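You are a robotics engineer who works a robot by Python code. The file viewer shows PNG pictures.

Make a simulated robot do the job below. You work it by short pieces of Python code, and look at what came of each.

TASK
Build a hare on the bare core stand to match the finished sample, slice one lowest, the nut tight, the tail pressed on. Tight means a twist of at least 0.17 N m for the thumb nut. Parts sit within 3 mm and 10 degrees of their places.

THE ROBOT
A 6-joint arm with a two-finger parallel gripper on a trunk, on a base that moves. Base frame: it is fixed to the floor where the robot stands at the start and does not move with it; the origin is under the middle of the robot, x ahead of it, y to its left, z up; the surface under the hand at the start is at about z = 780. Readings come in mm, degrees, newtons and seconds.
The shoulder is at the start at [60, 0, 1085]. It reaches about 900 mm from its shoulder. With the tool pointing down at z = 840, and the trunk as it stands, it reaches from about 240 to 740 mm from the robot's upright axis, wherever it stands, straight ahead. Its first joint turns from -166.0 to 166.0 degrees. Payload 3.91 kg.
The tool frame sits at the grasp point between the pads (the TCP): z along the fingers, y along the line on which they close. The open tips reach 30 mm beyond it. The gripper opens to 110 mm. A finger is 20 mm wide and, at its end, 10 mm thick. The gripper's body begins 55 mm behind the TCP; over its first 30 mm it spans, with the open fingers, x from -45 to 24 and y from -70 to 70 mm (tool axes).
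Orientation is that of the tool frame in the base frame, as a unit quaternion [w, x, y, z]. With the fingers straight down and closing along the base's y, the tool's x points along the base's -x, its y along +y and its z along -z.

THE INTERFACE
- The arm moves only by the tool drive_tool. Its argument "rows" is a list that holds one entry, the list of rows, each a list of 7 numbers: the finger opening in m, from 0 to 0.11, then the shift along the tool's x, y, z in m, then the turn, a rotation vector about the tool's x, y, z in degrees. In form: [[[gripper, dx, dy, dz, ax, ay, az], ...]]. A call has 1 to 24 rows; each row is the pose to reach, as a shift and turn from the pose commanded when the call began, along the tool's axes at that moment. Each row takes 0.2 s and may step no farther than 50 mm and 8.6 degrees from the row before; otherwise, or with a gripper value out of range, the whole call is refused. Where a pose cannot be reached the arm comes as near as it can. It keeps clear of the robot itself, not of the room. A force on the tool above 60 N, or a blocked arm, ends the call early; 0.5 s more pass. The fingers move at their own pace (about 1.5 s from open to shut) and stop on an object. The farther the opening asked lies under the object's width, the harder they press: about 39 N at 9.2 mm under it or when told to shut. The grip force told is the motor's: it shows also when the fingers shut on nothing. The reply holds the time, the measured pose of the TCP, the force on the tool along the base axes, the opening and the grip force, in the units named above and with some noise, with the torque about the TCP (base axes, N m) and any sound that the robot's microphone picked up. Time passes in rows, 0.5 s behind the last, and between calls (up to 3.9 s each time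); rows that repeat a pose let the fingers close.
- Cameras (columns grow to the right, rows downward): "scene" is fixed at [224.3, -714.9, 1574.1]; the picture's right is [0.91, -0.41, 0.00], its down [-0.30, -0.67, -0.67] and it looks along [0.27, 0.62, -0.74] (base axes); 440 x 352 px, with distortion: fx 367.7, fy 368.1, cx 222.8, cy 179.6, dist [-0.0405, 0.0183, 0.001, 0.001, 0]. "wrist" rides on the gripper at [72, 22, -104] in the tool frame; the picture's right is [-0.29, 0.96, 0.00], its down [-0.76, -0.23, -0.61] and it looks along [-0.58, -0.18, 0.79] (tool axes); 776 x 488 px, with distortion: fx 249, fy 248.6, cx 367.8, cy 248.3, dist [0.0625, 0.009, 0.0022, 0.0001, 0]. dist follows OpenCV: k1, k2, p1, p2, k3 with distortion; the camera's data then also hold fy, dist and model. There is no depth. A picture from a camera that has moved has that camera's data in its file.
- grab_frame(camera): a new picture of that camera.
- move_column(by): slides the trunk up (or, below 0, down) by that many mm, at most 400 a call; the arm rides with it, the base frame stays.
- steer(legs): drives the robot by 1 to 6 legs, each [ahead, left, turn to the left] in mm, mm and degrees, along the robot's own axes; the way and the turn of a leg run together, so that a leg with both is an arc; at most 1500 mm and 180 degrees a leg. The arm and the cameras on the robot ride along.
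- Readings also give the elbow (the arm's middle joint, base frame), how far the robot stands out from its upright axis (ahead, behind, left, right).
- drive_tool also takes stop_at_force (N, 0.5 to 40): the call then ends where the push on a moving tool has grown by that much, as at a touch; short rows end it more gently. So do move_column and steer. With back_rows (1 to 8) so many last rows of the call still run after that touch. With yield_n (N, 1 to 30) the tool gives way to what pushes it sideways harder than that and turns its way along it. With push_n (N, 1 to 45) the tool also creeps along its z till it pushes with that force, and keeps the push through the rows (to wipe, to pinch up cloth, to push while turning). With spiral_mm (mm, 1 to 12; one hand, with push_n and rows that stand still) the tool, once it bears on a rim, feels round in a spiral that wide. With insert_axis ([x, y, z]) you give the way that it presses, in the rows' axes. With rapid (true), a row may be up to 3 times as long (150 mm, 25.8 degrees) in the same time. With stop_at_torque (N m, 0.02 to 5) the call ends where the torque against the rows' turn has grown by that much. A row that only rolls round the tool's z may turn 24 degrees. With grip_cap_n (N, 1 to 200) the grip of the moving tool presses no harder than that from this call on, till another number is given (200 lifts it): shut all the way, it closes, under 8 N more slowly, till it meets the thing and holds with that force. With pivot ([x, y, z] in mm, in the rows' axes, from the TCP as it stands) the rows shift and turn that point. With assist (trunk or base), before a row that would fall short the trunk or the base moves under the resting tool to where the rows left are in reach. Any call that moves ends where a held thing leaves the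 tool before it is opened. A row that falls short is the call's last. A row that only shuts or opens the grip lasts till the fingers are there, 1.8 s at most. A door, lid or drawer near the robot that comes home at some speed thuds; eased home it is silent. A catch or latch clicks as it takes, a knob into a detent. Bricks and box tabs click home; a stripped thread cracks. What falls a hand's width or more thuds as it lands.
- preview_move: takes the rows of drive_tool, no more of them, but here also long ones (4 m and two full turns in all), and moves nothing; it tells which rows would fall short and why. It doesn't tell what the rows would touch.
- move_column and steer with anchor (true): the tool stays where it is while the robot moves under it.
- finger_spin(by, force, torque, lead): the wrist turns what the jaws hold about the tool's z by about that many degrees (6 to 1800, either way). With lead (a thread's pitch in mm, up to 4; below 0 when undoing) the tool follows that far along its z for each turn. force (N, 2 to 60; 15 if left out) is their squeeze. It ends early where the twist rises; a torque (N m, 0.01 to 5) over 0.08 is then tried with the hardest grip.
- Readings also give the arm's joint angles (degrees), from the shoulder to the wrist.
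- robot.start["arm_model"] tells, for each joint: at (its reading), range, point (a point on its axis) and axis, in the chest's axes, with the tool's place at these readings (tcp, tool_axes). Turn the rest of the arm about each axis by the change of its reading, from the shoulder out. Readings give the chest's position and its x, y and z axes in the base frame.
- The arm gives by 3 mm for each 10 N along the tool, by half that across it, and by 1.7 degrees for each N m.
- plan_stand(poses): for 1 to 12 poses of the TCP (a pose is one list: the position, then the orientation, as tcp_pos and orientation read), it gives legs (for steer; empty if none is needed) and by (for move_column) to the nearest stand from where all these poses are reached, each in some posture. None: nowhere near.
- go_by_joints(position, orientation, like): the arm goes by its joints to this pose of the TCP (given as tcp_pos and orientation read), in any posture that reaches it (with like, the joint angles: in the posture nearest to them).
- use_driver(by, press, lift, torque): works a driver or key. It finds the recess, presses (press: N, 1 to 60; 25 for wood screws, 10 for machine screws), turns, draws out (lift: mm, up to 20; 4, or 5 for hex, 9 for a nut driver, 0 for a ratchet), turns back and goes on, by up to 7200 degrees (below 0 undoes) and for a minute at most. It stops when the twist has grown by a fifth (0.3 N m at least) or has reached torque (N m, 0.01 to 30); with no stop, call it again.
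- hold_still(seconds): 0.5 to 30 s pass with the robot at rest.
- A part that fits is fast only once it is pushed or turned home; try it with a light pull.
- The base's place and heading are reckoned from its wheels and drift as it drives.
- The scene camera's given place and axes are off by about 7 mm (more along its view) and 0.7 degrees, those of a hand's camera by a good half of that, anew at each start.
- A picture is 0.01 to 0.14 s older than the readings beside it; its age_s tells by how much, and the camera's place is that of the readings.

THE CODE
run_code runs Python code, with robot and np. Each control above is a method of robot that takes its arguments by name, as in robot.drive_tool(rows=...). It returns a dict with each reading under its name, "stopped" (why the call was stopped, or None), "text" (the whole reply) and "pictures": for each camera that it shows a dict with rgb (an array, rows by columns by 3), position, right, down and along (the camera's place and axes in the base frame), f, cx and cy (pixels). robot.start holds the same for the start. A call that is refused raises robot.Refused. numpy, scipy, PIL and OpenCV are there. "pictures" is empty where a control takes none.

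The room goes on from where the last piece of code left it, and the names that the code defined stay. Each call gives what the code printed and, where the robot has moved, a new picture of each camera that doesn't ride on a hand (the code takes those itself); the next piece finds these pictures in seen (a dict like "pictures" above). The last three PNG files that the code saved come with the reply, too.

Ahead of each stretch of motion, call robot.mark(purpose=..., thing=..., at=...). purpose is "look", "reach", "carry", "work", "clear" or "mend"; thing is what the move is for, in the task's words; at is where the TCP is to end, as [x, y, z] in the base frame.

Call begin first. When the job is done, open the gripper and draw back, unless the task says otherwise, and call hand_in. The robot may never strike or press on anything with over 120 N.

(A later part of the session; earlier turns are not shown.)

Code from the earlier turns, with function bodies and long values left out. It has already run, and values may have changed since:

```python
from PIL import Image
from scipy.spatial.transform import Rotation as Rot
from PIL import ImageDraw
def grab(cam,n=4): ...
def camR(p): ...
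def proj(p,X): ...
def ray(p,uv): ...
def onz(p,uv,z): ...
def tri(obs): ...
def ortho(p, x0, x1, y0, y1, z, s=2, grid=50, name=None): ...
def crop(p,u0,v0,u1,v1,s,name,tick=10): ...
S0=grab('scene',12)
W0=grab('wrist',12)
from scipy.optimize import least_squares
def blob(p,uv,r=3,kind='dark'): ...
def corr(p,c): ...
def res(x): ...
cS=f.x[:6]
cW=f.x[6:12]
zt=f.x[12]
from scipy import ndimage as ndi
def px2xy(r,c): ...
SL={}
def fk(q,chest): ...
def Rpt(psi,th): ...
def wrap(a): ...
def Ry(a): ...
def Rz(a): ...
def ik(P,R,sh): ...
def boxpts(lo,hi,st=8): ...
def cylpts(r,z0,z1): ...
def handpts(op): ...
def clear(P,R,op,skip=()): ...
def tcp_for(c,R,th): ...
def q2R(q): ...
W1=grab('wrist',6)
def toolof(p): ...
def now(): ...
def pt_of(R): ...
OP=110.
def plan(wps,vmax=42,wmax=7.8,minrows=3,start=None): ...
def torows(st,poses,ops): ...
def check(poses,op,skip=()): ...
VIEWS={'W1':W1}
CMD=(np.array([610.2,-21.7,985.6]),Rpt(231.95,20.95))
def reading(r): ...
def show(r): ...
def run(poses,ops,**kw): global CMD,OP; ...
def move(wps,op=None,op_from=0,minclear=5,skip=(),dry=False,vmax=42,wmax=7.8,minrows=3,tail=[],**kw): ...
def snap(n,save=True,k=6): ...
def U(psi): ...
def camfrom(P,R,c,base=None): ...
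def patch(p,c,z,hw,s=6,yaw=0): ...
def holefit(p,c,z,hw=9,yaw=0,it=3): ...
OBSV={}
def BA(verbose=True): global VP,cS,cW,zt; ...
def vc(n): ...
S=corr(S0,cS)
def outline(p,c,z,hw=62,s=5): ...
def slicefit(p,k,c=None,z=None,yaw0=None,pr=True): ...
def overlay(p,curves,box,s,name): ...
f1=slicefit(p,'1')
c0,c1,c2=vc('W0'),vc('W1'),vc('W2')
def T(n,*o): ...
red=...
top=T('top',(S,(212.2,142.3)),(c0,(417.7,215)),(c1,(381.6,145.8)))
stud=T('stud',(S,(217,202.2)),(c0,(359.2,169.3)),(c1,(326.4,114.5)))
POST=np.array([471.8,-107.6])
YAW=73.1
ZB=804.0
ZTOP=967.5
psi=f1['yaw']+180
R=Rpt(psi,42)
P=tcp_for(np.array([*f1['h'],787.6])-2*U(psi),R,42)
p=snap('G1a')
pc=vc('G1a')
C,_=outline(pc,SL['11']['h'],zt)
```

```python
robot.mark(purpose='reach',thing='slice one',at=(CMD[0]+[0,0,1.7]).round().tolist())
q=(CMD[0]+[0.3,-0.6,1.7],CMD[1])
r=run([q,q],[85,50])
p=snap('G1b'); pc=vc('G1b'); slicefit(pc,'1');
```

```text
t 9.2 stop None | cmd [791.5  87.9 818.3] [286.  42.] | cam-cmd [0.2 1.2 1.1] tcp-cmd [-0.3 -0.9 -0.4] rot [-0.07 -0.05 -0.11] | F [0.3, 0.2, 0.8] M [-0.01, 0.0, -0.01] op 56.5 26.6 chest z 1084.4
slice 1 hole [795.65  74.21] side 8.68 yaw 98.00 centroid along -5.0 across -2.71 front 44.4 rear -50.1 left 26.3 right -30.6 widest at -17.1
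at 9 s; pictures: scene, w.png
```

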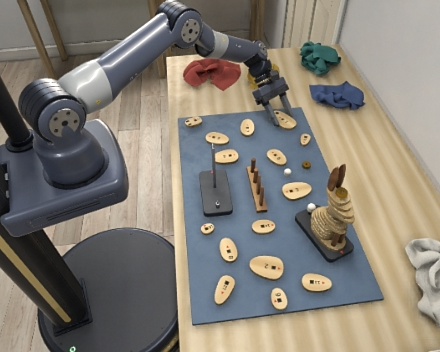

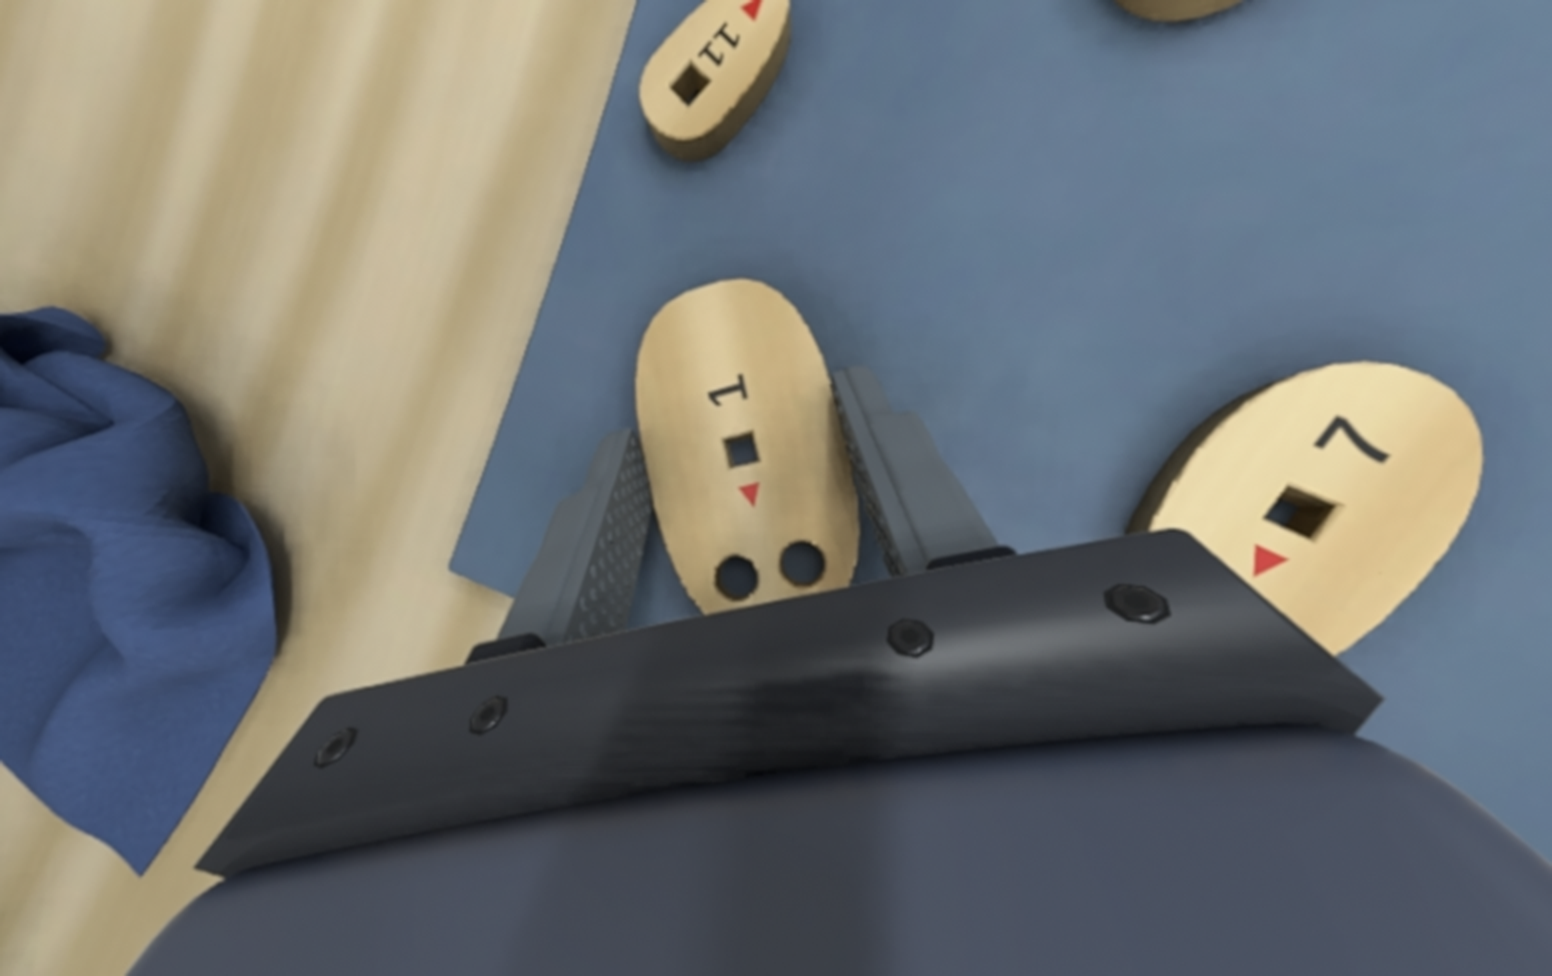

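```python
def align(pref,cref,zref,yref,p,c,z,y0,hw=34,wid=None):
    # rigid fit of the slice's markings: gives the hole and heading in view p
    A,_=patch(pref,cref,zref,hw,4,yref); c=np.array(c[:2],float); y=y0
    fa=A[...,0]; m=ndi.binary_erosion(ndi.binary_fill_holes((A[...,0]-A[...,2]>25)&(fa>140)),iterations=14)
    def feat(I):
        g=np.log(np.clip(I[...,1],25,255)); return ndi.gaussian_filter(g,1.2)-ndi.gaussian_filter(g,7)
    FA=feat(A); m&=ndi.binary_dilation(np.abs(FA)*m>.12,iterations=6)
    def res(x):
        B,_=patch(p,c+x[:2],z,hw,4,y+x[2]); return (feat(B)-FA)[m]
    best=min([np.array([0,0,a]) for a in np.arange(-12,13,2.)],key=lambda x:(res(x)**2).sum())
    x=best
    for _ in range(8):
        r0=res(x); J=np.stack([(res(x+e)-res(x-e))/(2*e.sum()) for e in np.diag([.15,.15,.4])],1); x=x-np.linalg.lstsq(J,r0,rcond=None)[0]
    return c+x[:2],y+x[2],np.sqrt((res(x)**2).mean())
f1=slicefit(vc('W3'),'1')
hc=holefit(pc,f1['h'],zt)[0]
h,y,e=align(vc('W3'),f1['h'],zt,f1['yaw'],pc,hc,zt,f1['yaw']);print(hc,h,y,e)
def sethold(h,z,y):
    global HOLD
    HOLD=dict(hT=CMD[1].T@(np.array([h[0],h[1],z])-CMD[0]),dpsi=pt_of(CMD[1])[0]-y,th=pt_of(CMD[1])[1]); print(HOLD)
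sethold(hc,zt,y)
def wp(xy,z,yaw=None):
    psi=(YAW if yaw is None else yaw)+HOLD['dpsi']; R=Rpt(psi,HOLD['th'])
    return (np.array([xy[0],xy[1],z])-R@HOLD['hT'],psi%360,HOLD['th'])
end=wp(POST+72*U(YAW)[:2],ZTOP+22)
robot.mark(purpose='carry',thing='slice one',at=wp(POST,ZB+10)[0].round().tolist())
r=move([(CMD[0]+[-8,0,45],286,42),(np.array([660,50,965]),272,42),end])
p=snap('P1a')
```

```text
slice 1 hole [795.48  74.12] side 8.44 yaw 106.03 centroid along 0.6 across -0.13 front 51.7 rear -50.1 left 28.9 right -29.0 widest at -0.4
[795.64597307  74.20563191] [795.60657587  74.24538459] 106.0785557165135 0.06659764
{'hT': array([-4.54486753, -0.20654119, 26.44343606]), 'dpsi': np.float64(179.96856370066314), 'th': np.float64(41.99999999999999)}
rows 13 clear (66, 'post') qmin [-19.  32.  36. -45.  71. -69.] qmax [-12.  82.  99. -37.  76. -42.] dq 7.0
t 13.0 stop None | cmd [ 496.7  -25.  1012.2] [253.1  42. ] | cam-cmd [ 0.5 -0.1  1.8] tcp-cmd [-0.7 -1.6 -0.6] rot [-0.03 -0.06  0.18] | F [-0.7, 0.5, 0.0] M [-0.02, 0.02, 0.0] op 56.5 23.7 chest z 1084.4
at 13 s; pictures: scene, w.png
```

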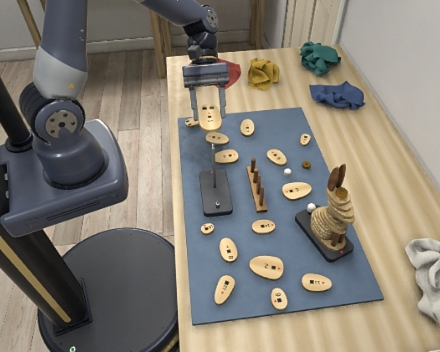

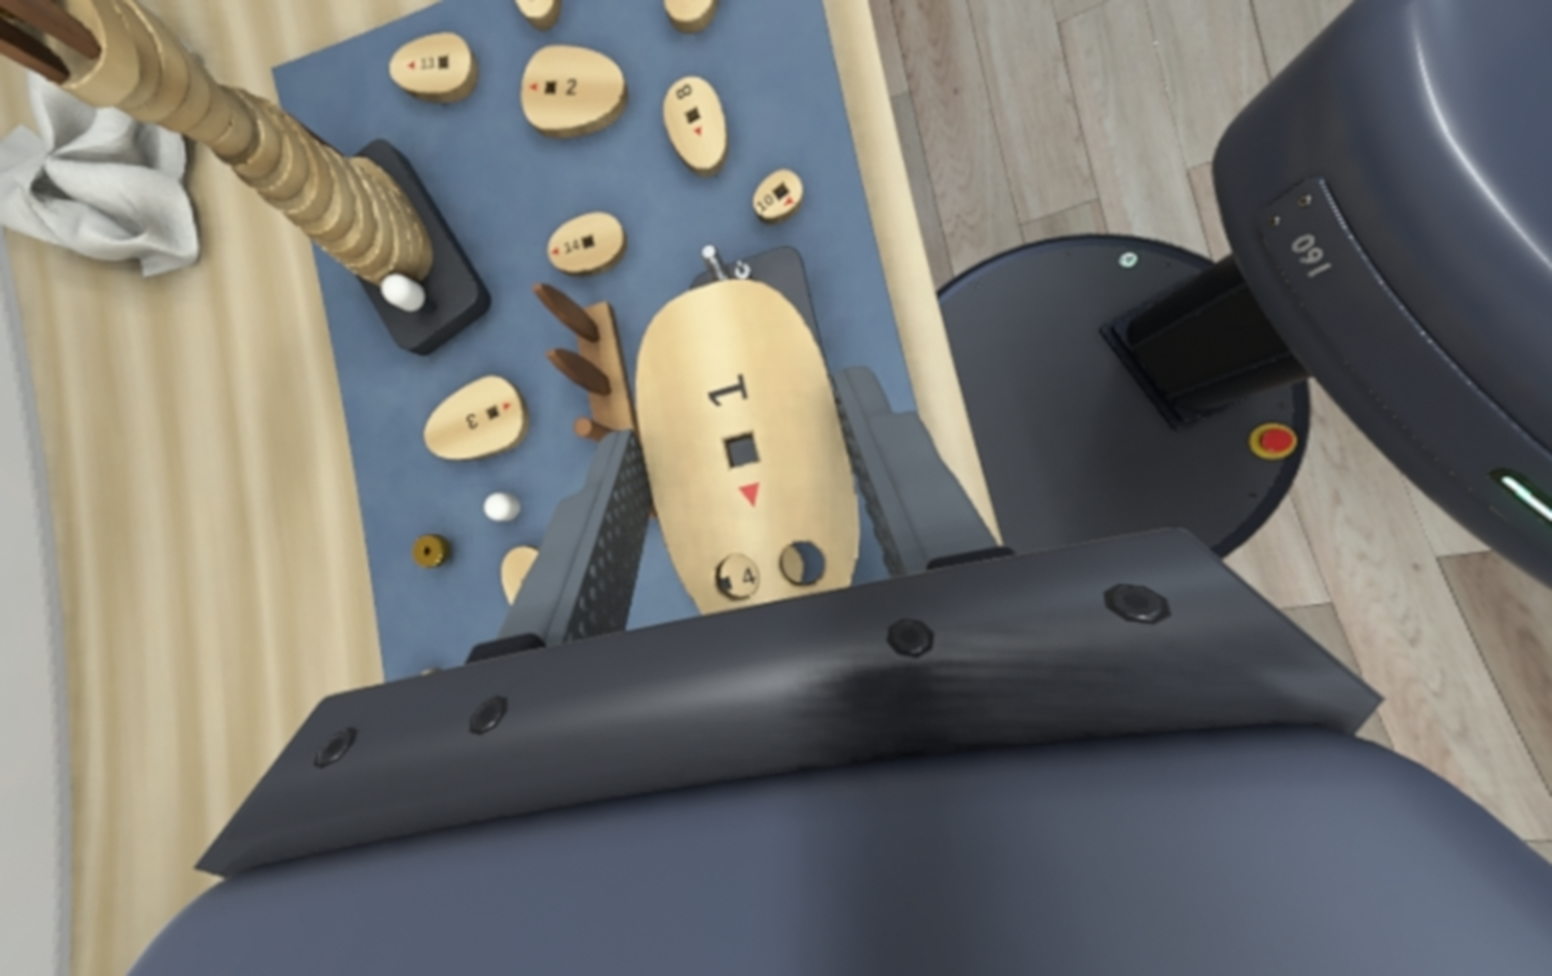

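```python
def addview(n,ks):
    pc=vc(n)
    for k in ks:
        h=holefit(pc,SL[k]['h'],zt)
        if h is not None and np.linalg.norm(h[0]-SL[k]['h'])<3.5: OBSV[n,k]=h[2];print(k,(h[0]-SL[k]['h']).round(1),end='; ')
    print()
addview('P1a',['2','3','8','10','13','14']);BA()
pc=vc('P1a')
overlay(pc,[([[*POST,z] for z in (ZTOP,ZTOP-10,ZTOP-20)],'red')],(335,110,395,150),20,'a.png')
hw_=CMD[0]+CMD[1]@HOLD['hT'];pcc=camfrom(*CMD,cW,p);print(hw_,holefit(pcc,hw_,hw_[2])[0],align(vc('W3'),f1['h'],zt,f1['yaw'],pcc,hw_,hw_[2],YAW))
crop(p,0,0,260,200,5,'b.png',20)
```

```text
2 [-2.5 -1.3]; 3 [-1.9 -1. ]; 8 [-2.2 -0.8]; 10 [-2.1 -0.6]; 13 [-2.6 -1.8]; 14 [-2.  -1.1]; 
cost 21.46472251863529 185 cS [ 8.55  2.53 -3.16  0.84  0.33 -0.61] cW [-0.78 -3.06  8.61  0.28 -0.2   0.07] [0.3  0.43 0.57 0.09 0.1  0.1 ] z 795.4499839407773 0.8512887191038543 fing [ 9.79000185 29.58435858] [ 0.1 -0.4  0.9  1.1 -1.1  0.2  0.4 -1. ]
G1a [-0.31  0.58  0.08 -0.04 -0.03 -0.06]
P1a [ 0.65  0.21 -0.09  0.05 -0.06  0.13]
W0 [-2.34 -0.06  0.12 -0.04 -0.04  0.05]
W1 [-0.38 -0.32 -0.21 -0.02 -0.01 -0.03]
W2 [ 0.01  0.08 -0.36  0.08  0.05 -0.14]
W3 [ 0.06 -0.38  0.51 -0.06  0.06  0.01]
1 [795.5  74.  795.5]; 2 [ 500.8 -387.4  795.5]; 3 [ 659.3 -204.2  795.4]; 4 [566.   -7.3 795.4]; 5 [553.3  89.4 795.4]; 6 [689.6 -62.8 795.3]; 7 [670.1  84.8 795.6]; 8 [ 424.1 -304.1  795.4]; 9 [ 473.2 -462.2  795.5]; 10 [ 400.2 -221.   795.4]; 11 [816.8 -32.8 795.4]; 12 [ 385.4 -376.7  795.4]; 13 [ 561.8 -455.3  795.6]; 14 [ 532.7 -273.7  795.4]; 15 [531.5 191.4 795.5]; [492.73055794 -38.70942195 989.5       ] [492.85620617 -38.77762701] (array([492.84480062, -38.61076565]), np.float64(72.92882783194926), np.float32(0.094212))
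at 13 s; pictures: a.png, b.png
```

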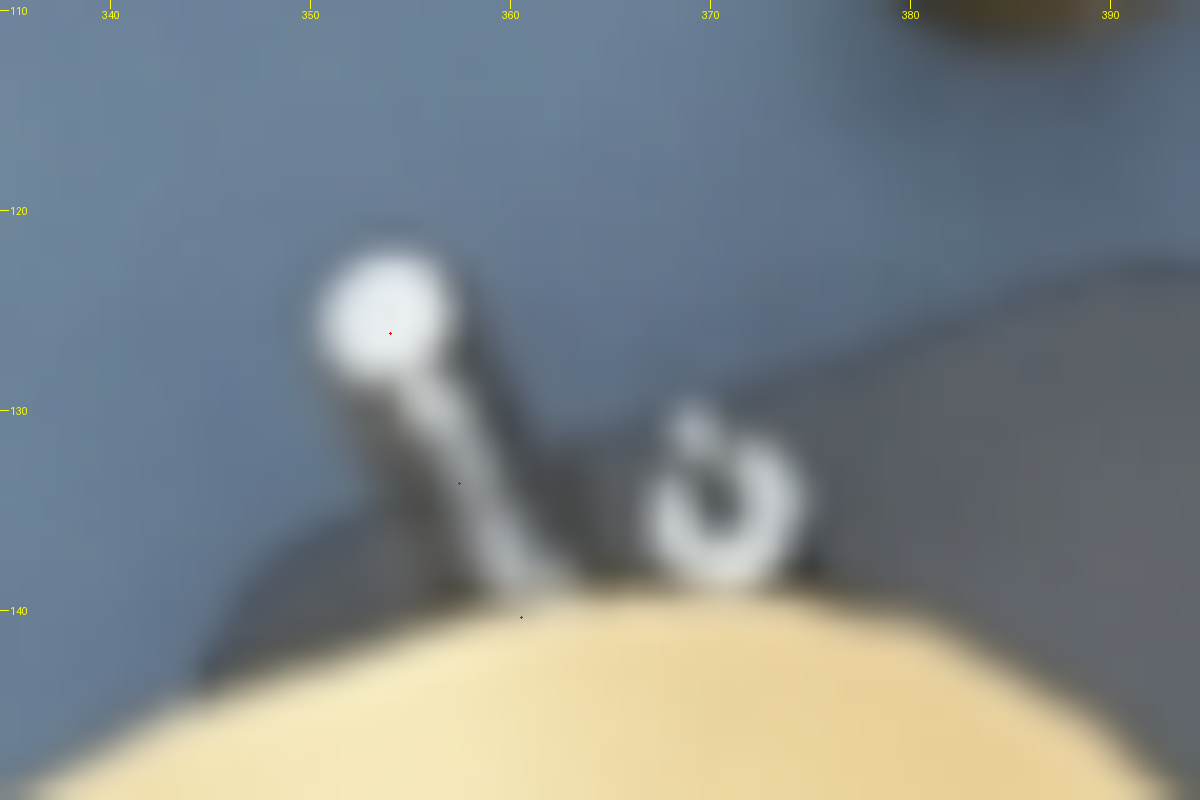

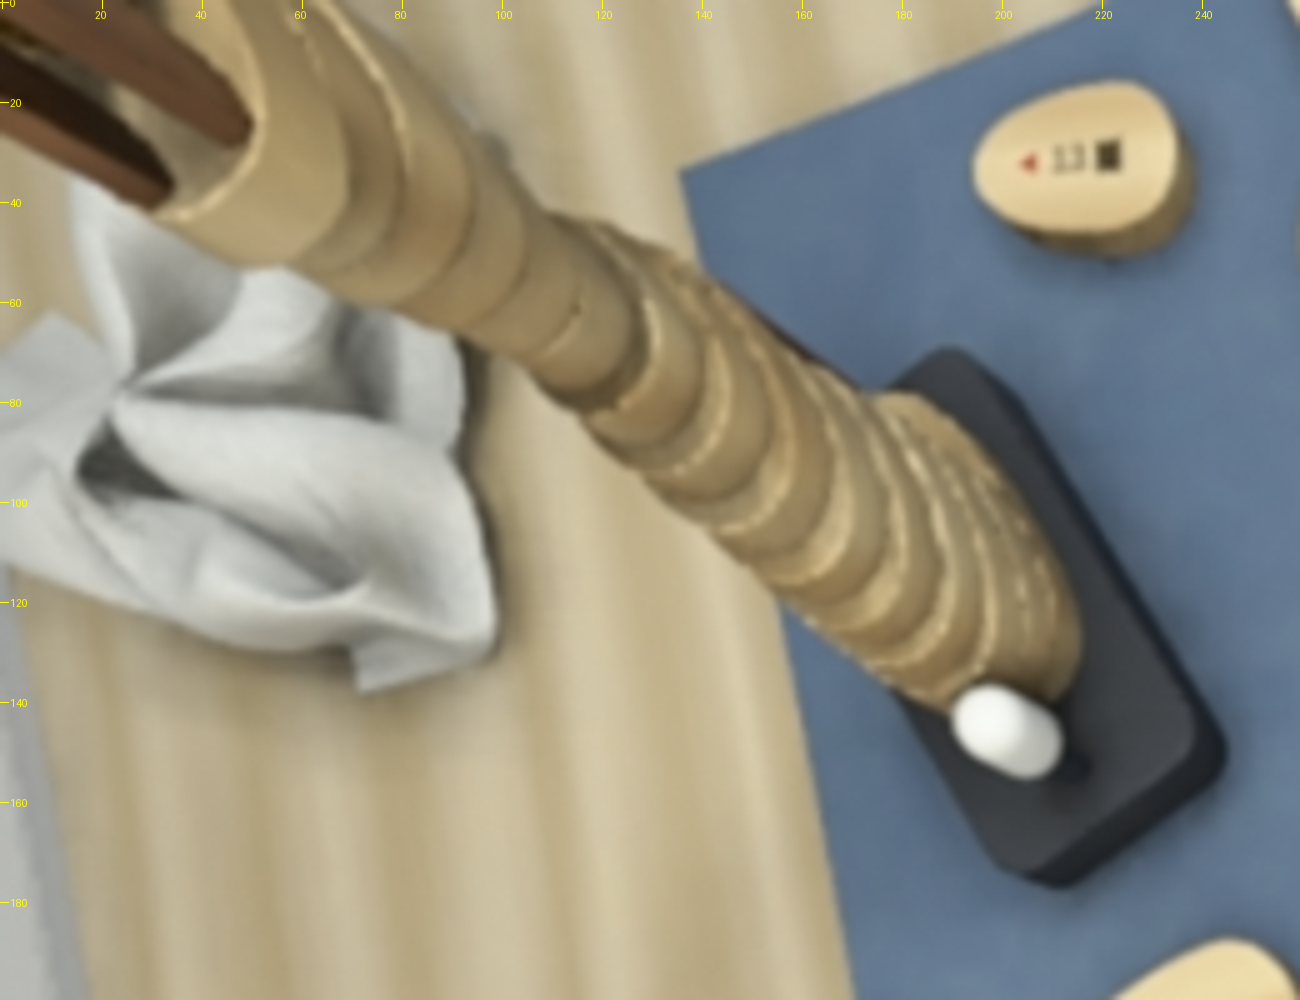

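```python
S=corr(S0,cS);c0,c1,c2=vc('W0'),vc('W1'),vc('W2')
top=T('top',(S,(212.2,142.3)),(c0,(417.7,215)),(c1,(381.6,145.8)),(pc,(353.7,125.3)))
print(onz(pcc,np.array([353.7,125.3]),top[2]))
POST=onz(pcc,np.array([353.7,125.3]),top[2])[:2]; ZTOP=top[2]
sethold(holefit(pcc,hw_,hw_[2])[0],hw_[2],73.0)
r=move([wp(POST+10*U(YAW)[:2],ZTOP+19),wp(POST,ZTOP+14)],vmax=25)
r=move([wp(POST,ZTOP+0.5)],vmax=6,stop_at_force=4,minclear=0)
def look(n,hw=16,s=20):
    p=snap(n,save=False); pcc=camfrom(*CMD,cW,p); hw_=CMD[0]+CMD[1]@HOLD['hT']
    im,X=patch(pcc,hw_,hw_[2],hw,s,YAW); I=Image.fromarray(np.clip(im,0,255).astype(np.uint8)); d=ImageDraw.Draw(I); c=hw*s
    for a in range(-5,6):
        d.line([(c+a*s,c-6.5*s),(c+a*s,c-(6 if a else 5.3)*s)],fill='lime');d.line([(c+a*s,c+6.5*s),(c+a*s,c+(6 if a else 5.3)*s)],fill='lime')
        d.line([(c-6.5*s,c+a*s),(c-(6 if a else 5.3)*s,c+a*s)],fill='lime');d.line([(c+6.5*s,c+a*s),(c+(6 if a else 5.3)*s,c+a*s)],fill='lime')
    J=Image.new('RGB',(I.width+776,max(I.height,488)));J.paste(I,(0,0));J.paste(Image.fromarray(p['rgb']),(I.width,0));J.save('a.png')
    return pcc,hw_
pcc,hw_=look('P1b')
```

```text
top [ 471.6 -107.9  967.5] [[-0.0, 0.1], [-0.1, 0.7], [0.0, -0.6], [0.3, 0.2]]
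[ 470.79994799 -108.53170056  967.54554165]
{'hT': array([-4.52357162, -0.34660623, 26.46261098]), 'dpsi': np.float64(180.06856370066313), 'th': np.float64(41.999999999999986)}
rows 6 clear (23, 'post') qmin [-12.  29. 100. -43.  68. -46.] qmax [ -3.  32. 106. -37.  75. -43.] dq 3.0
t 14.5 stop None | cmd [ 474.6  -94.7 1004.2] [253.2  42. ] | cam-cmd [1.  0.9 2.1] tcp-cmd [ 1.4 -0.8 -0.5] rot [-0.01 -0.08  0.2 ] | F [0.6, -0.1, -0.5] M [0.03, 0.0, -0.03] op 56.5 23.4 chest z 1084.4
rows 5 clear (22, 'post') qmin [ -3.  30. 106. -43.  67. -45.] qmax [ -3.  31. 106. -43.  68. -44.] dq 1.0
t 16.0 stop None | cmd [474.6 -94.7 990.7] [253.2  42. ] | cam-cmd [-0.1  0.9  0.8] tcp-cmd [-1.2 -1.6 -0.2] rot [ 0.03 -0.13  0.08] | F [0.6, -0.5, -1.0] M [-0.01, -0.04, 0.02] op 56.5 23.5 chest z 1084.4
at 16 s; pictures: scene, a.png
```

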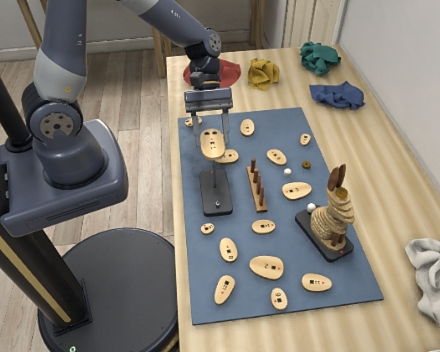

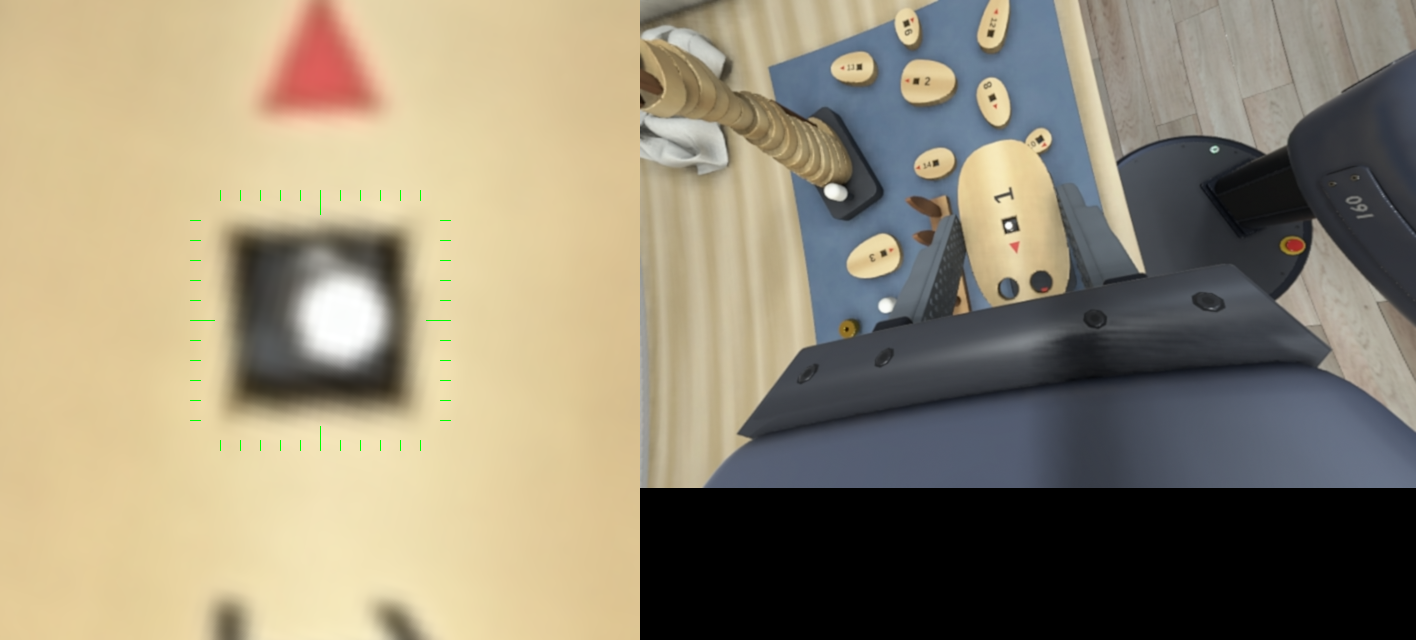

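```python
def tipfit(pcc,hw_):
    im,X=patch(pcc,hw_,hw_[2],7,12,YAW); B=im[...,2]-0.6*np.clip(im[...,0]-im[...,2],0,None)
    d=np.abs(np.stack([(X-hw_)@U(YAW),(X-hw_)@U(YAW+90)],-1)).max(-1); B=B*(d<4.2)
    m=B>0.5*(B.max()+70); lab,_=ndi.label(m); mm=lab==lab[np.unravel_index(B.argmax(),B.shape)]
    t=X[mm].mean(0)[:2]
    # hole centre from its four edges
    im2,X2=patch(pcc,hw_,hw_[2],8,12,YAW); g=im2[...,0]; n=g.shape[0]; c=n//2; ax=(np.arange(n)+.5)/12-8; out=[]
    for G in (g,g.T):
        e=[]
        for sgn in (-1,1):
            v=[]
            for j in list(range(c-38,c-22,3))+list(range(c+22,c+38,3)):
                pr=G[:,j][::sgn]; wood=np.median(pr[-18:]); seg=pr[c+30:]; lo=min(seg.min(),60); i=np.nonzero(seg<(wood+lo)/2)[0]
                if len(i): v.append((c+30+i.max()+1)/12-8)
            e.append(sgn*np.median(v))
        out.append(-(e[0]+e[1])/2)
    hc=hw_[:2]+out[0]*U(YAW)[:2]+out[1]*U(YAW+90)[:2]
    print('tip dia %.1f'%(2*np.sqrt(mm.sum()/144/np.pi)),'tip-hole front,left',np.round([(t-hc)@U(YAW)[:2],(t-hc)@U(YAW+90)[:2]],2),'hole shift',np.round(out,2),'tip at',t.round(2))
    return t,hc
t,hc=tipfit(pcc,hw_)
PX=hw_[:2]+t-hc
r=move([wp(PX,ZTOP-4),wp(PX,ZTOP-30)],vmax=5,stop_at_force=4,minclear=0)
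pcc,hw_=look('P1c')
```

```text
tip dia 4.4 tip-hole front,left [ 0.11 -1.07] hole shift [-0.    0.02] tip at [ 471.84 -108.73]
rows 9 clear (23, 'post') qmin [ -3.  32. 106. -45.  63. -44.] qmax [ -3.  36. 107. -44.  66. -40.] dq 1.0
t 18.1 stop None | cmd [475.7 -94.9 960.2] [253.2  42. ] | cam-cmd [1.8 0.8 1.4] tcp-cmd [-0.8 -0.3 -0.9] rot [ 0.01 -0.09  0.12] | F [-1.6, 0.1, -0.5] M [-0.03, 0.07, -0.03] op 56.5 23.1 chest z 1084.4
at 18 s; pictures: scene, a.png
```

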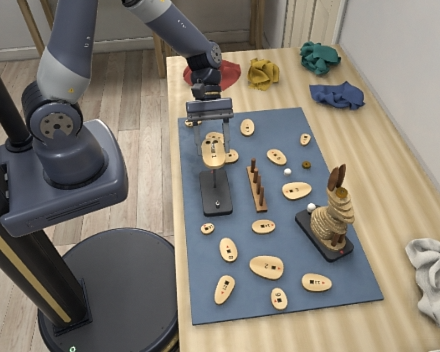

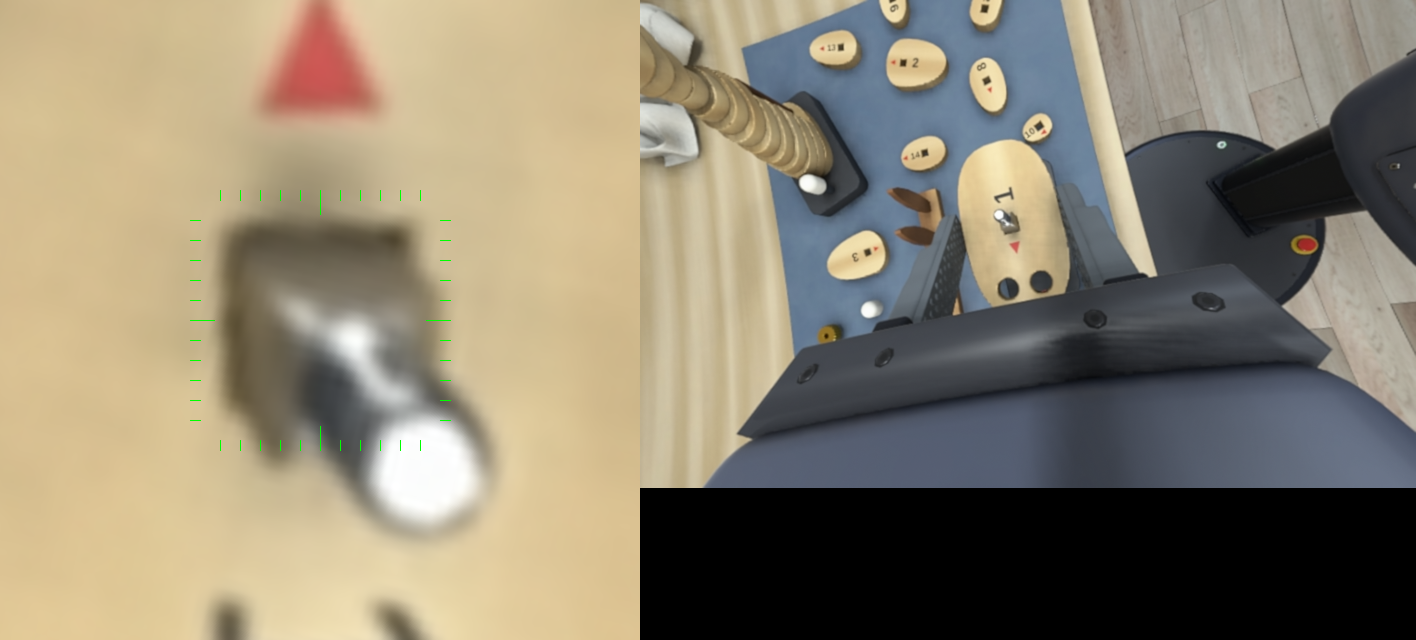

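```python
PX=PX+[-0.25,0.05]
r=move([wp(PX,813.8)],vmax=14,stop_at_force=9,minclear=0)
pcc,hw_=look('P1d')
```

```text
rows 12 clear (12, 'post') qmin [ -3.  36. 104. -54.  51. -40.] qmax [ -3.  56. 107. -45.  63. -24.] dq 2.0
t 23.5 stop None | cmd [475.4 -94.9 836.5] [253.2  42. ] | cam-cmd [0.6 0.9 1.6] tcp-cmd [-0.5 -0.1 -0.5] rot [-0.06 -0.06  0.12] | F [0.3, -0.2, -0.4] M [0.0, 0.05, -0.01] op 56.5 23.5 chest z 1084.5
at 24 s; pictures: scene, a.png
```

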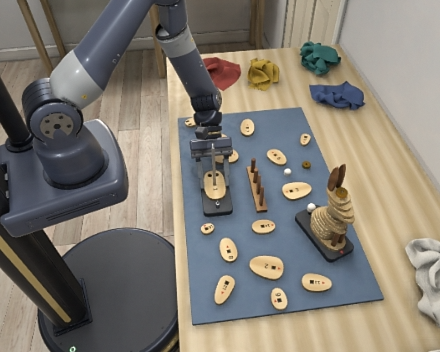

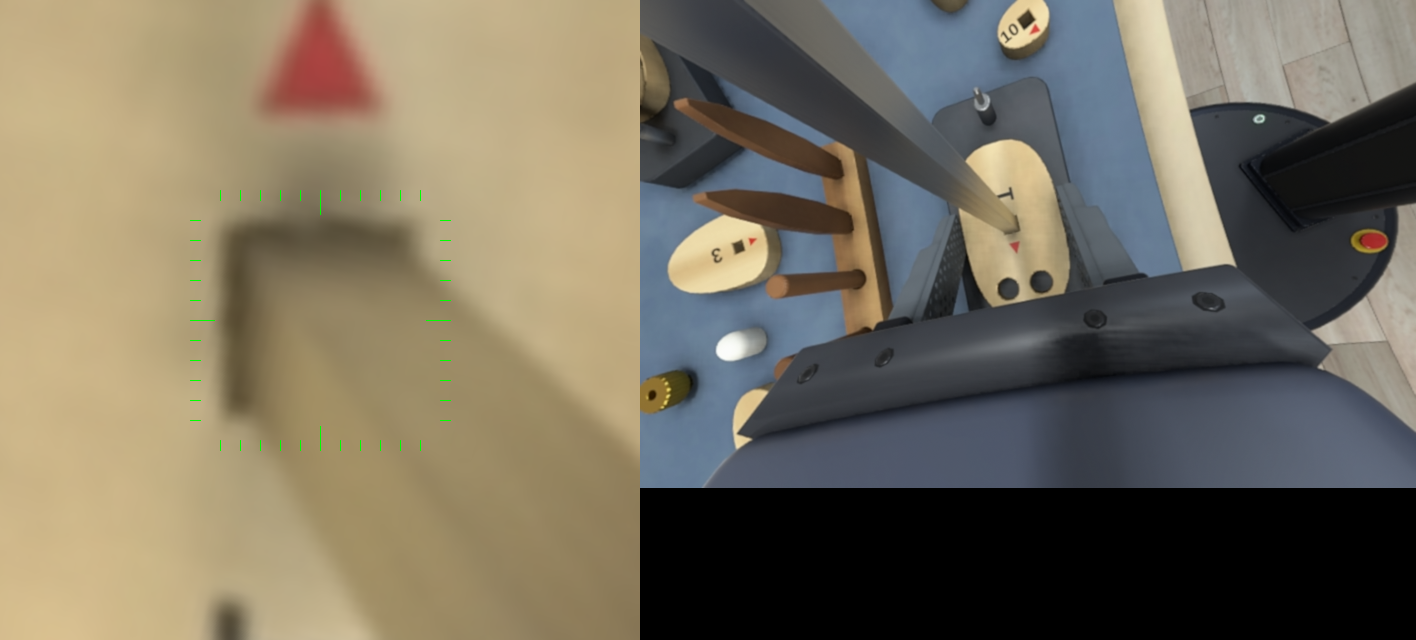

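```python
r=move([wp(PX,811.2)],vmax=2,stop_at_force=9,minclear=0)
p=snap('P1e')
```

```text
rows 4 clear (12, 'post') qmin [ -3.  56. 104. -54.  51. -24.] qmax [ -3.  56. 104. -54.  51. -24.] dq 0.0
t 24.9 stop stopped in row 4: the force on the tool changed by as much as was asked; the commanded pose now lies on the row's line, as far along as the tool got | cmd [475.8 -94.3 837. ] [253.3  42.2] | cam-cmd [0.6 0.5 1. ] tcp-cmd [-0.6 -0.5 -1. ] rot [0. 0. 0.] | F [-1.0, -0.8, 2.5] M [-0.04, 0.09, -0.01] op 56.5 23.5 chest z 1084.4
   > stopped in row 4: the force on the tool changed by as much as was asked; the commanded pose now lies on the row's line, as far along as the tool got
at 25 s; pictures: scene, w.png
```

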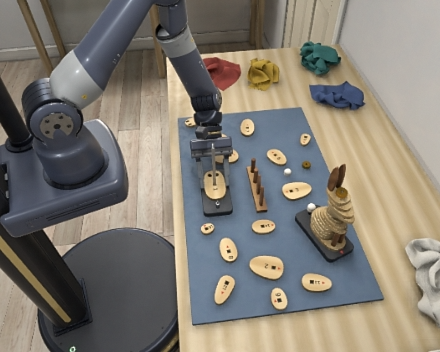

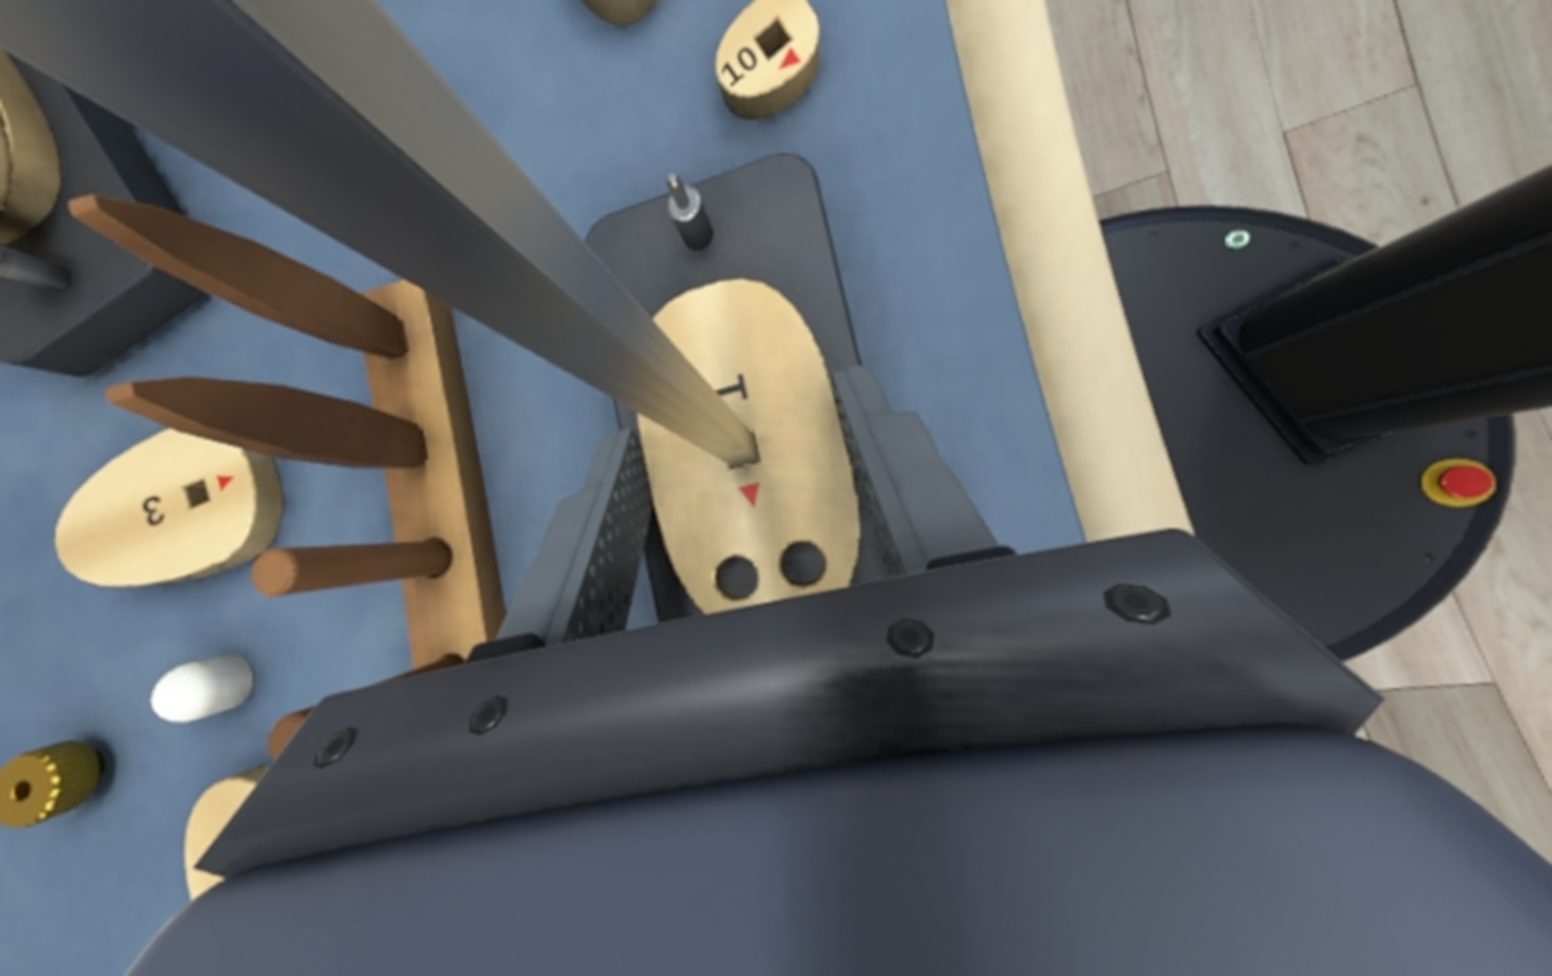

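```python
last=wp(PX,813.0); CMD=(last[0],Rpt(last[1],last[2]))
def hp(n,k): 
    p=VIEWS[n]; return holefit(camfrom(*p['cmd'],cW,p),SL[k]['h'],zt)[0]
VIEWS['P1e']['cmd']=CMD
print(hp('P1d','10')-hp('P1e','10'),hp('P1d','3')-hp('P1e','3'))
def run(poses,ops,**kw):
    global OP,CMD
    while poses:
        n=len(poses); m=n if n<=24 else (n+1)//2 if n<=48 else 24
        st=CMD; r=robot.drive_tool(rows=[torows(CMD,poses[:m],ops[:m])],**kw); OP=ops[m-1]
        CMD=poses[m-1]
        if r['stopped'] or kw.get('push_n') or kw.get('yield_n'):
            Pm=np.array(r['tcp_pos'])+[0.3,0.5,0.4]
            if r['stopped'] and "row's line" in r['stopped']:
                ch=[st]+poses[:m]; best=None
                for a,b in zip(ch,ch[1:]):
                    d=b[0]-a[0]; t=np.clip((Pm-a[0])@d/(d@d+1e-9),0,1); e=np.linalg.norm(a[0]+t*d-Pm)
                    if best is None or e<best[0]: best=(e,a[0]+t*d,a[1]@Rot.from_rotvec(t*Rot.from_matrix(a[1].T@b[1]).as_rotvec()).as_matrix())
                CMD=best[1:]
            else: CMD=(Pm,reading(r)[1])
            break
        poses=poses[m:]; ops=ops[m:]
    return show(r)
def tipwp(c,psi,th,x=0):
    return (np.array(c,float)-Rpt(psi,th)@np.array([x,0,30]),psi,th)
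def release_path(op,wps,op2=None,op2_from=4,**kw):
    st,poses=plan(wps,start=CMD); ok,cl=check(poses,max(op,op2 or 0)); assert ok and cl[0]>=kw.pop('minclear',5)
    return run([CMD]+poses,[op]+[op if (op2 is None or i<op2_from) else op2 for i in range(len(poses))],**kw)
LEG=[np.array([584.2,-133.6,847.4]),np.array([595.9,-95.9,847.3])]
robot.mark(purpose='clear',thing='slice one',at=(CMD[0]+45*U(YAW)+[0,0,55]).round().tolist())
r=run([CMD],[72])
robot.mark(purpose='reach',thing='first leg',at=tipwp(LEG[0]-[0,0,18],225,15,3)[0].round().tolist())
w=[(CMD[0]+22*U(YAW)+[0,0,28],253.2,42),(CMD[0]+50*U(YAW)+[25,0,65],248,36),(np.array([575,-90,915]),235,22),tipwp(LEG[0]+[0,0,25],225,15,3)]
r=move(w,op=28,op_from=4)
p=snap('L1a')
```

```text
[-0.19737203 -0.73114323] [ 1.00927742 -0.44922017]
t 25.7 stop None | cmd [475.4 -94.9 835.7] [253.2  42. ] | cam-cmd [1.8 1.8 3.4] tcp-cmd [0.5 0.8 0.2] rot [-0.18  0.11  0.16] | F [0.8, -0.4, 1.7] M [0.0, 0.0, -0.02] op 71.9 0.1 chest z 1084.4
   > mean force: [0.21, -0.12, 1.98]
rows 9 clear (18, 'post') qmin [ -7.  46.  81. -52.  52. -49.] qmax [ 13.  54. 105. -15.  61. -25.] dq 9.0
t 28.5 stop None | cmd [ 591.7 -126.1  900.6] [225.  15.] | cam-cmd [1.2 2.8 0.9] tcp-cmd [1.  2.2 0.1] rot [-0.04  0.06  0.08] | F [0.7, 0.0, 0.2] M [-0.02, -0.01, 0.0] op 28.1 0.1 chest z 1084.4
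at 29 s; pictures: scene, w.png
```

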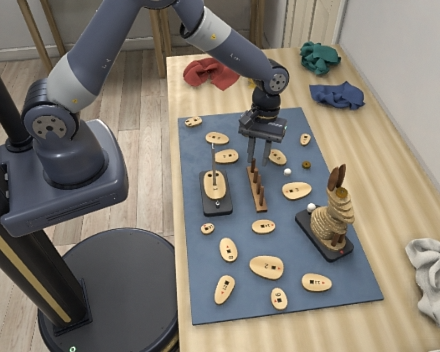

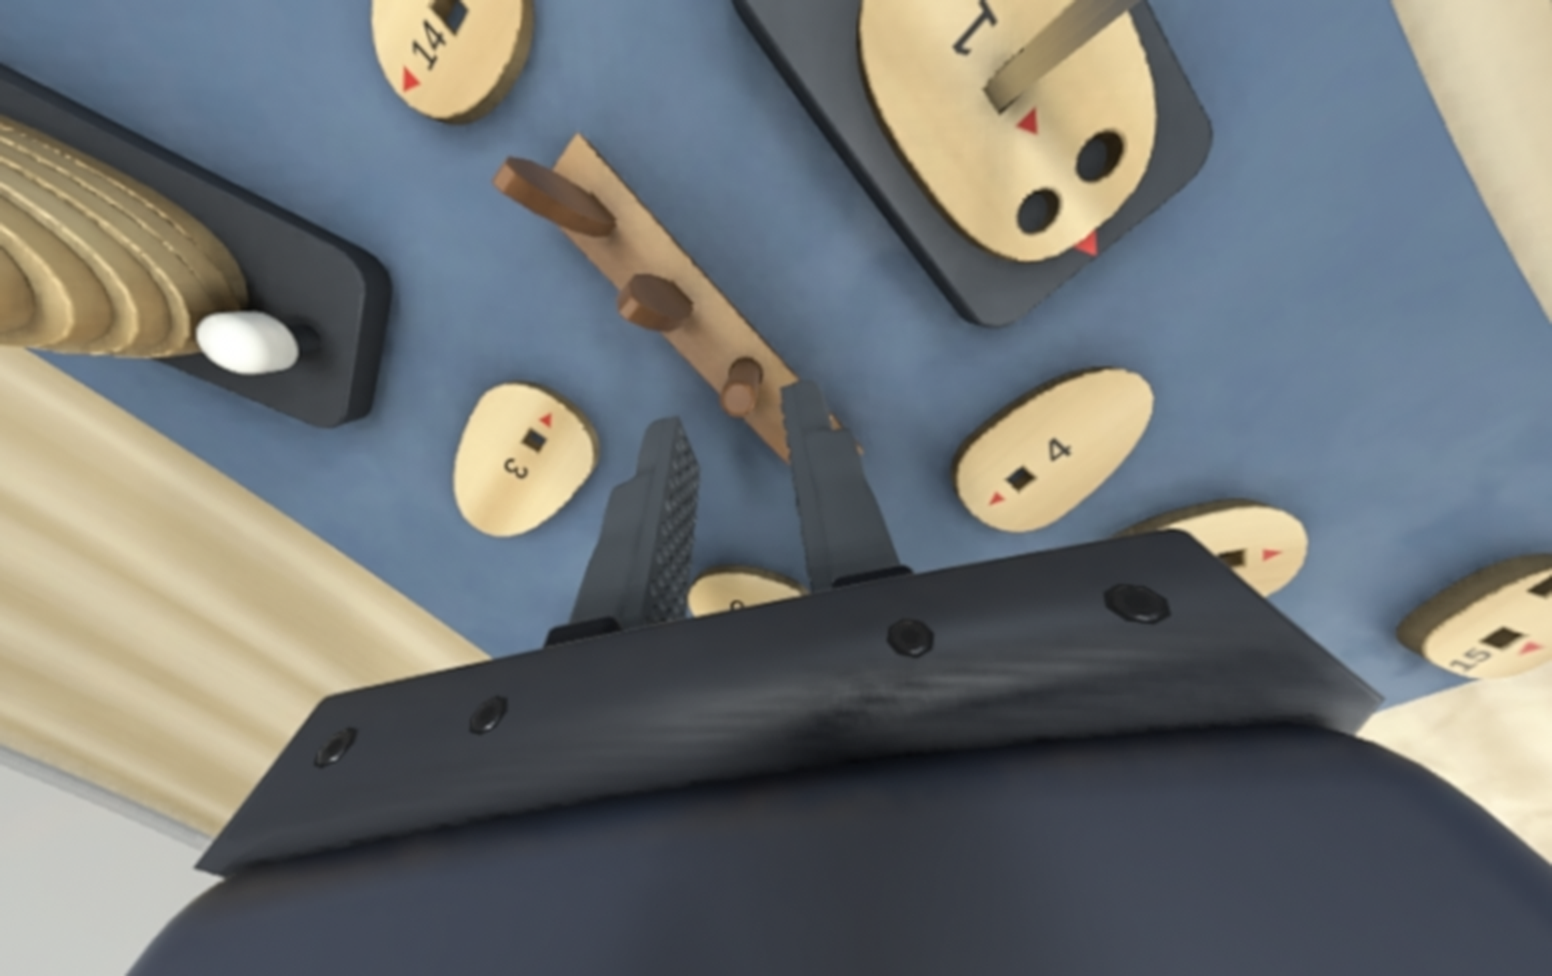

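```python
DONE={'1'}
def reloc(n,ks=None,sp=1.3,sr=.1,apply=True,extra=[]):
    global CMD
    p=VIEWS[n]; P,R=p['cmd']; pc=camfrom(P,R,cW,p); ob=list(extra); used=[]
    for k in (ks or [k for k in SL if k not in DONE]):
        X=np.array([*SL[k]['h'],zt]); uv=proj(pc,X[None])[0]
        if not(14<uv[0]<762 and 14<uv[1]<400): continue
        if np.linalg.norm(X-pc['position'])>480: continue
        h=holefit(pc,X,zt)
        if h is not None and np.linalg.norm(h[0]-X[:2])<5 and 7.6<np.sqrt(h[1])<9.1: ob.append((X,h[2])); used.append(k)
    def res(x):
        c=camfrom(P+x[:3],Rot.from_rotvec(np.radians(x[3:])).as_matrix()@R,cW,p)
        return np.concatenate([x[:3]/sp,x[3:]/sr]+[(proj(c,X[None])[0]-uv)/.25 for X,uv in ob])
    f=least_squares(res,np.zeros(6),loss='soft_l1',f_scale=1.5); x=f.x
    print('reloc',used,x.round(2),'res',np.abs(f.fun[6:]).max().round(1) if ob else None)
    VP[n]=(P+x[:3],Rot.from_rotvec(np.radians(x[3:])).as_matrix()@R)
    if apply: CMD=(P+x[:3],R)
    return vc(n)
pc=reloc('L1a')
for n in ['P1b','P1c','P1d','P1e']: reloc(n,apply=False)
Z1=zt+18.1
HN=holefit(pc,(472.7,-72.4),Z1,hw=10);HF=holefit(pc,(491.1,-78),Z1,hw=10);print(HN,HF)
pe=vc('P1e');print(holefit(pe,(472.7,-72.4),Z1,hw=10),holefit(pe,(491.1,-78),Z1,hw=10))
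def circ(c,r,z,n=40): a=np.linspace(0,2*np.pi,n,endpoint=False); return np.stack([c[0]+r*np.cos(a),c[1]+r*np.sin(a),np.full(n,z)],1)
overlay(pc,[(circ(LEG[0],6,LEG[0][2]),'lime'),(circ(LEG[0],6,796.5),'cyan')],(340,165,400,220),18,'a.png')
overlay(pe,[(circ(LEG[0],6,LEG[0][2]),'lime'),(circ(LEG[0],6,796.5),'cyan')],(110,250,250,320),10,'b.png')
```

```text
reloc ['3', '4', '15'] [ 0.44  0.63  0.29 -0.02 -0.01  0.  ] res 0.2
reloc ['2', '3', '8', '10', '12', '14'] [ 0.12  0.57 -0.93  0.04 -0.01  0.01] res 0.4
reloc ['2', '3', '8', '10', '14'] [ 0.2   0.67 -0.63  0.01  0.03  0.03] res 0.6
reloc ['3', '10'] [ 0.23  0.17 -1.04  0.01  0.05  0.05] res 0.2
reloc ['3', '10'] [ 0.27  0.2  -0.3   0.    0.06  0.07] res 0.2
(array([473.05784354, -71.48727112]), np.float64(123.08333333333333), array([549.2297433 ,  78.01887393])) (array([491.25530158, -76.95022602]), np.float64(120.75), array([518.5977331 , 105.36743547]))
(array([472.71961997, -71.82497446]), np.float64(124.61111111111111), array([400.67945776, 281.59105436])) (array([490.9503831 , -77.26186057]), np.float64(121.47222222222223), array([367.63182531, 288.61410445]))
at 29 s; pictures: a.png, b.png
```

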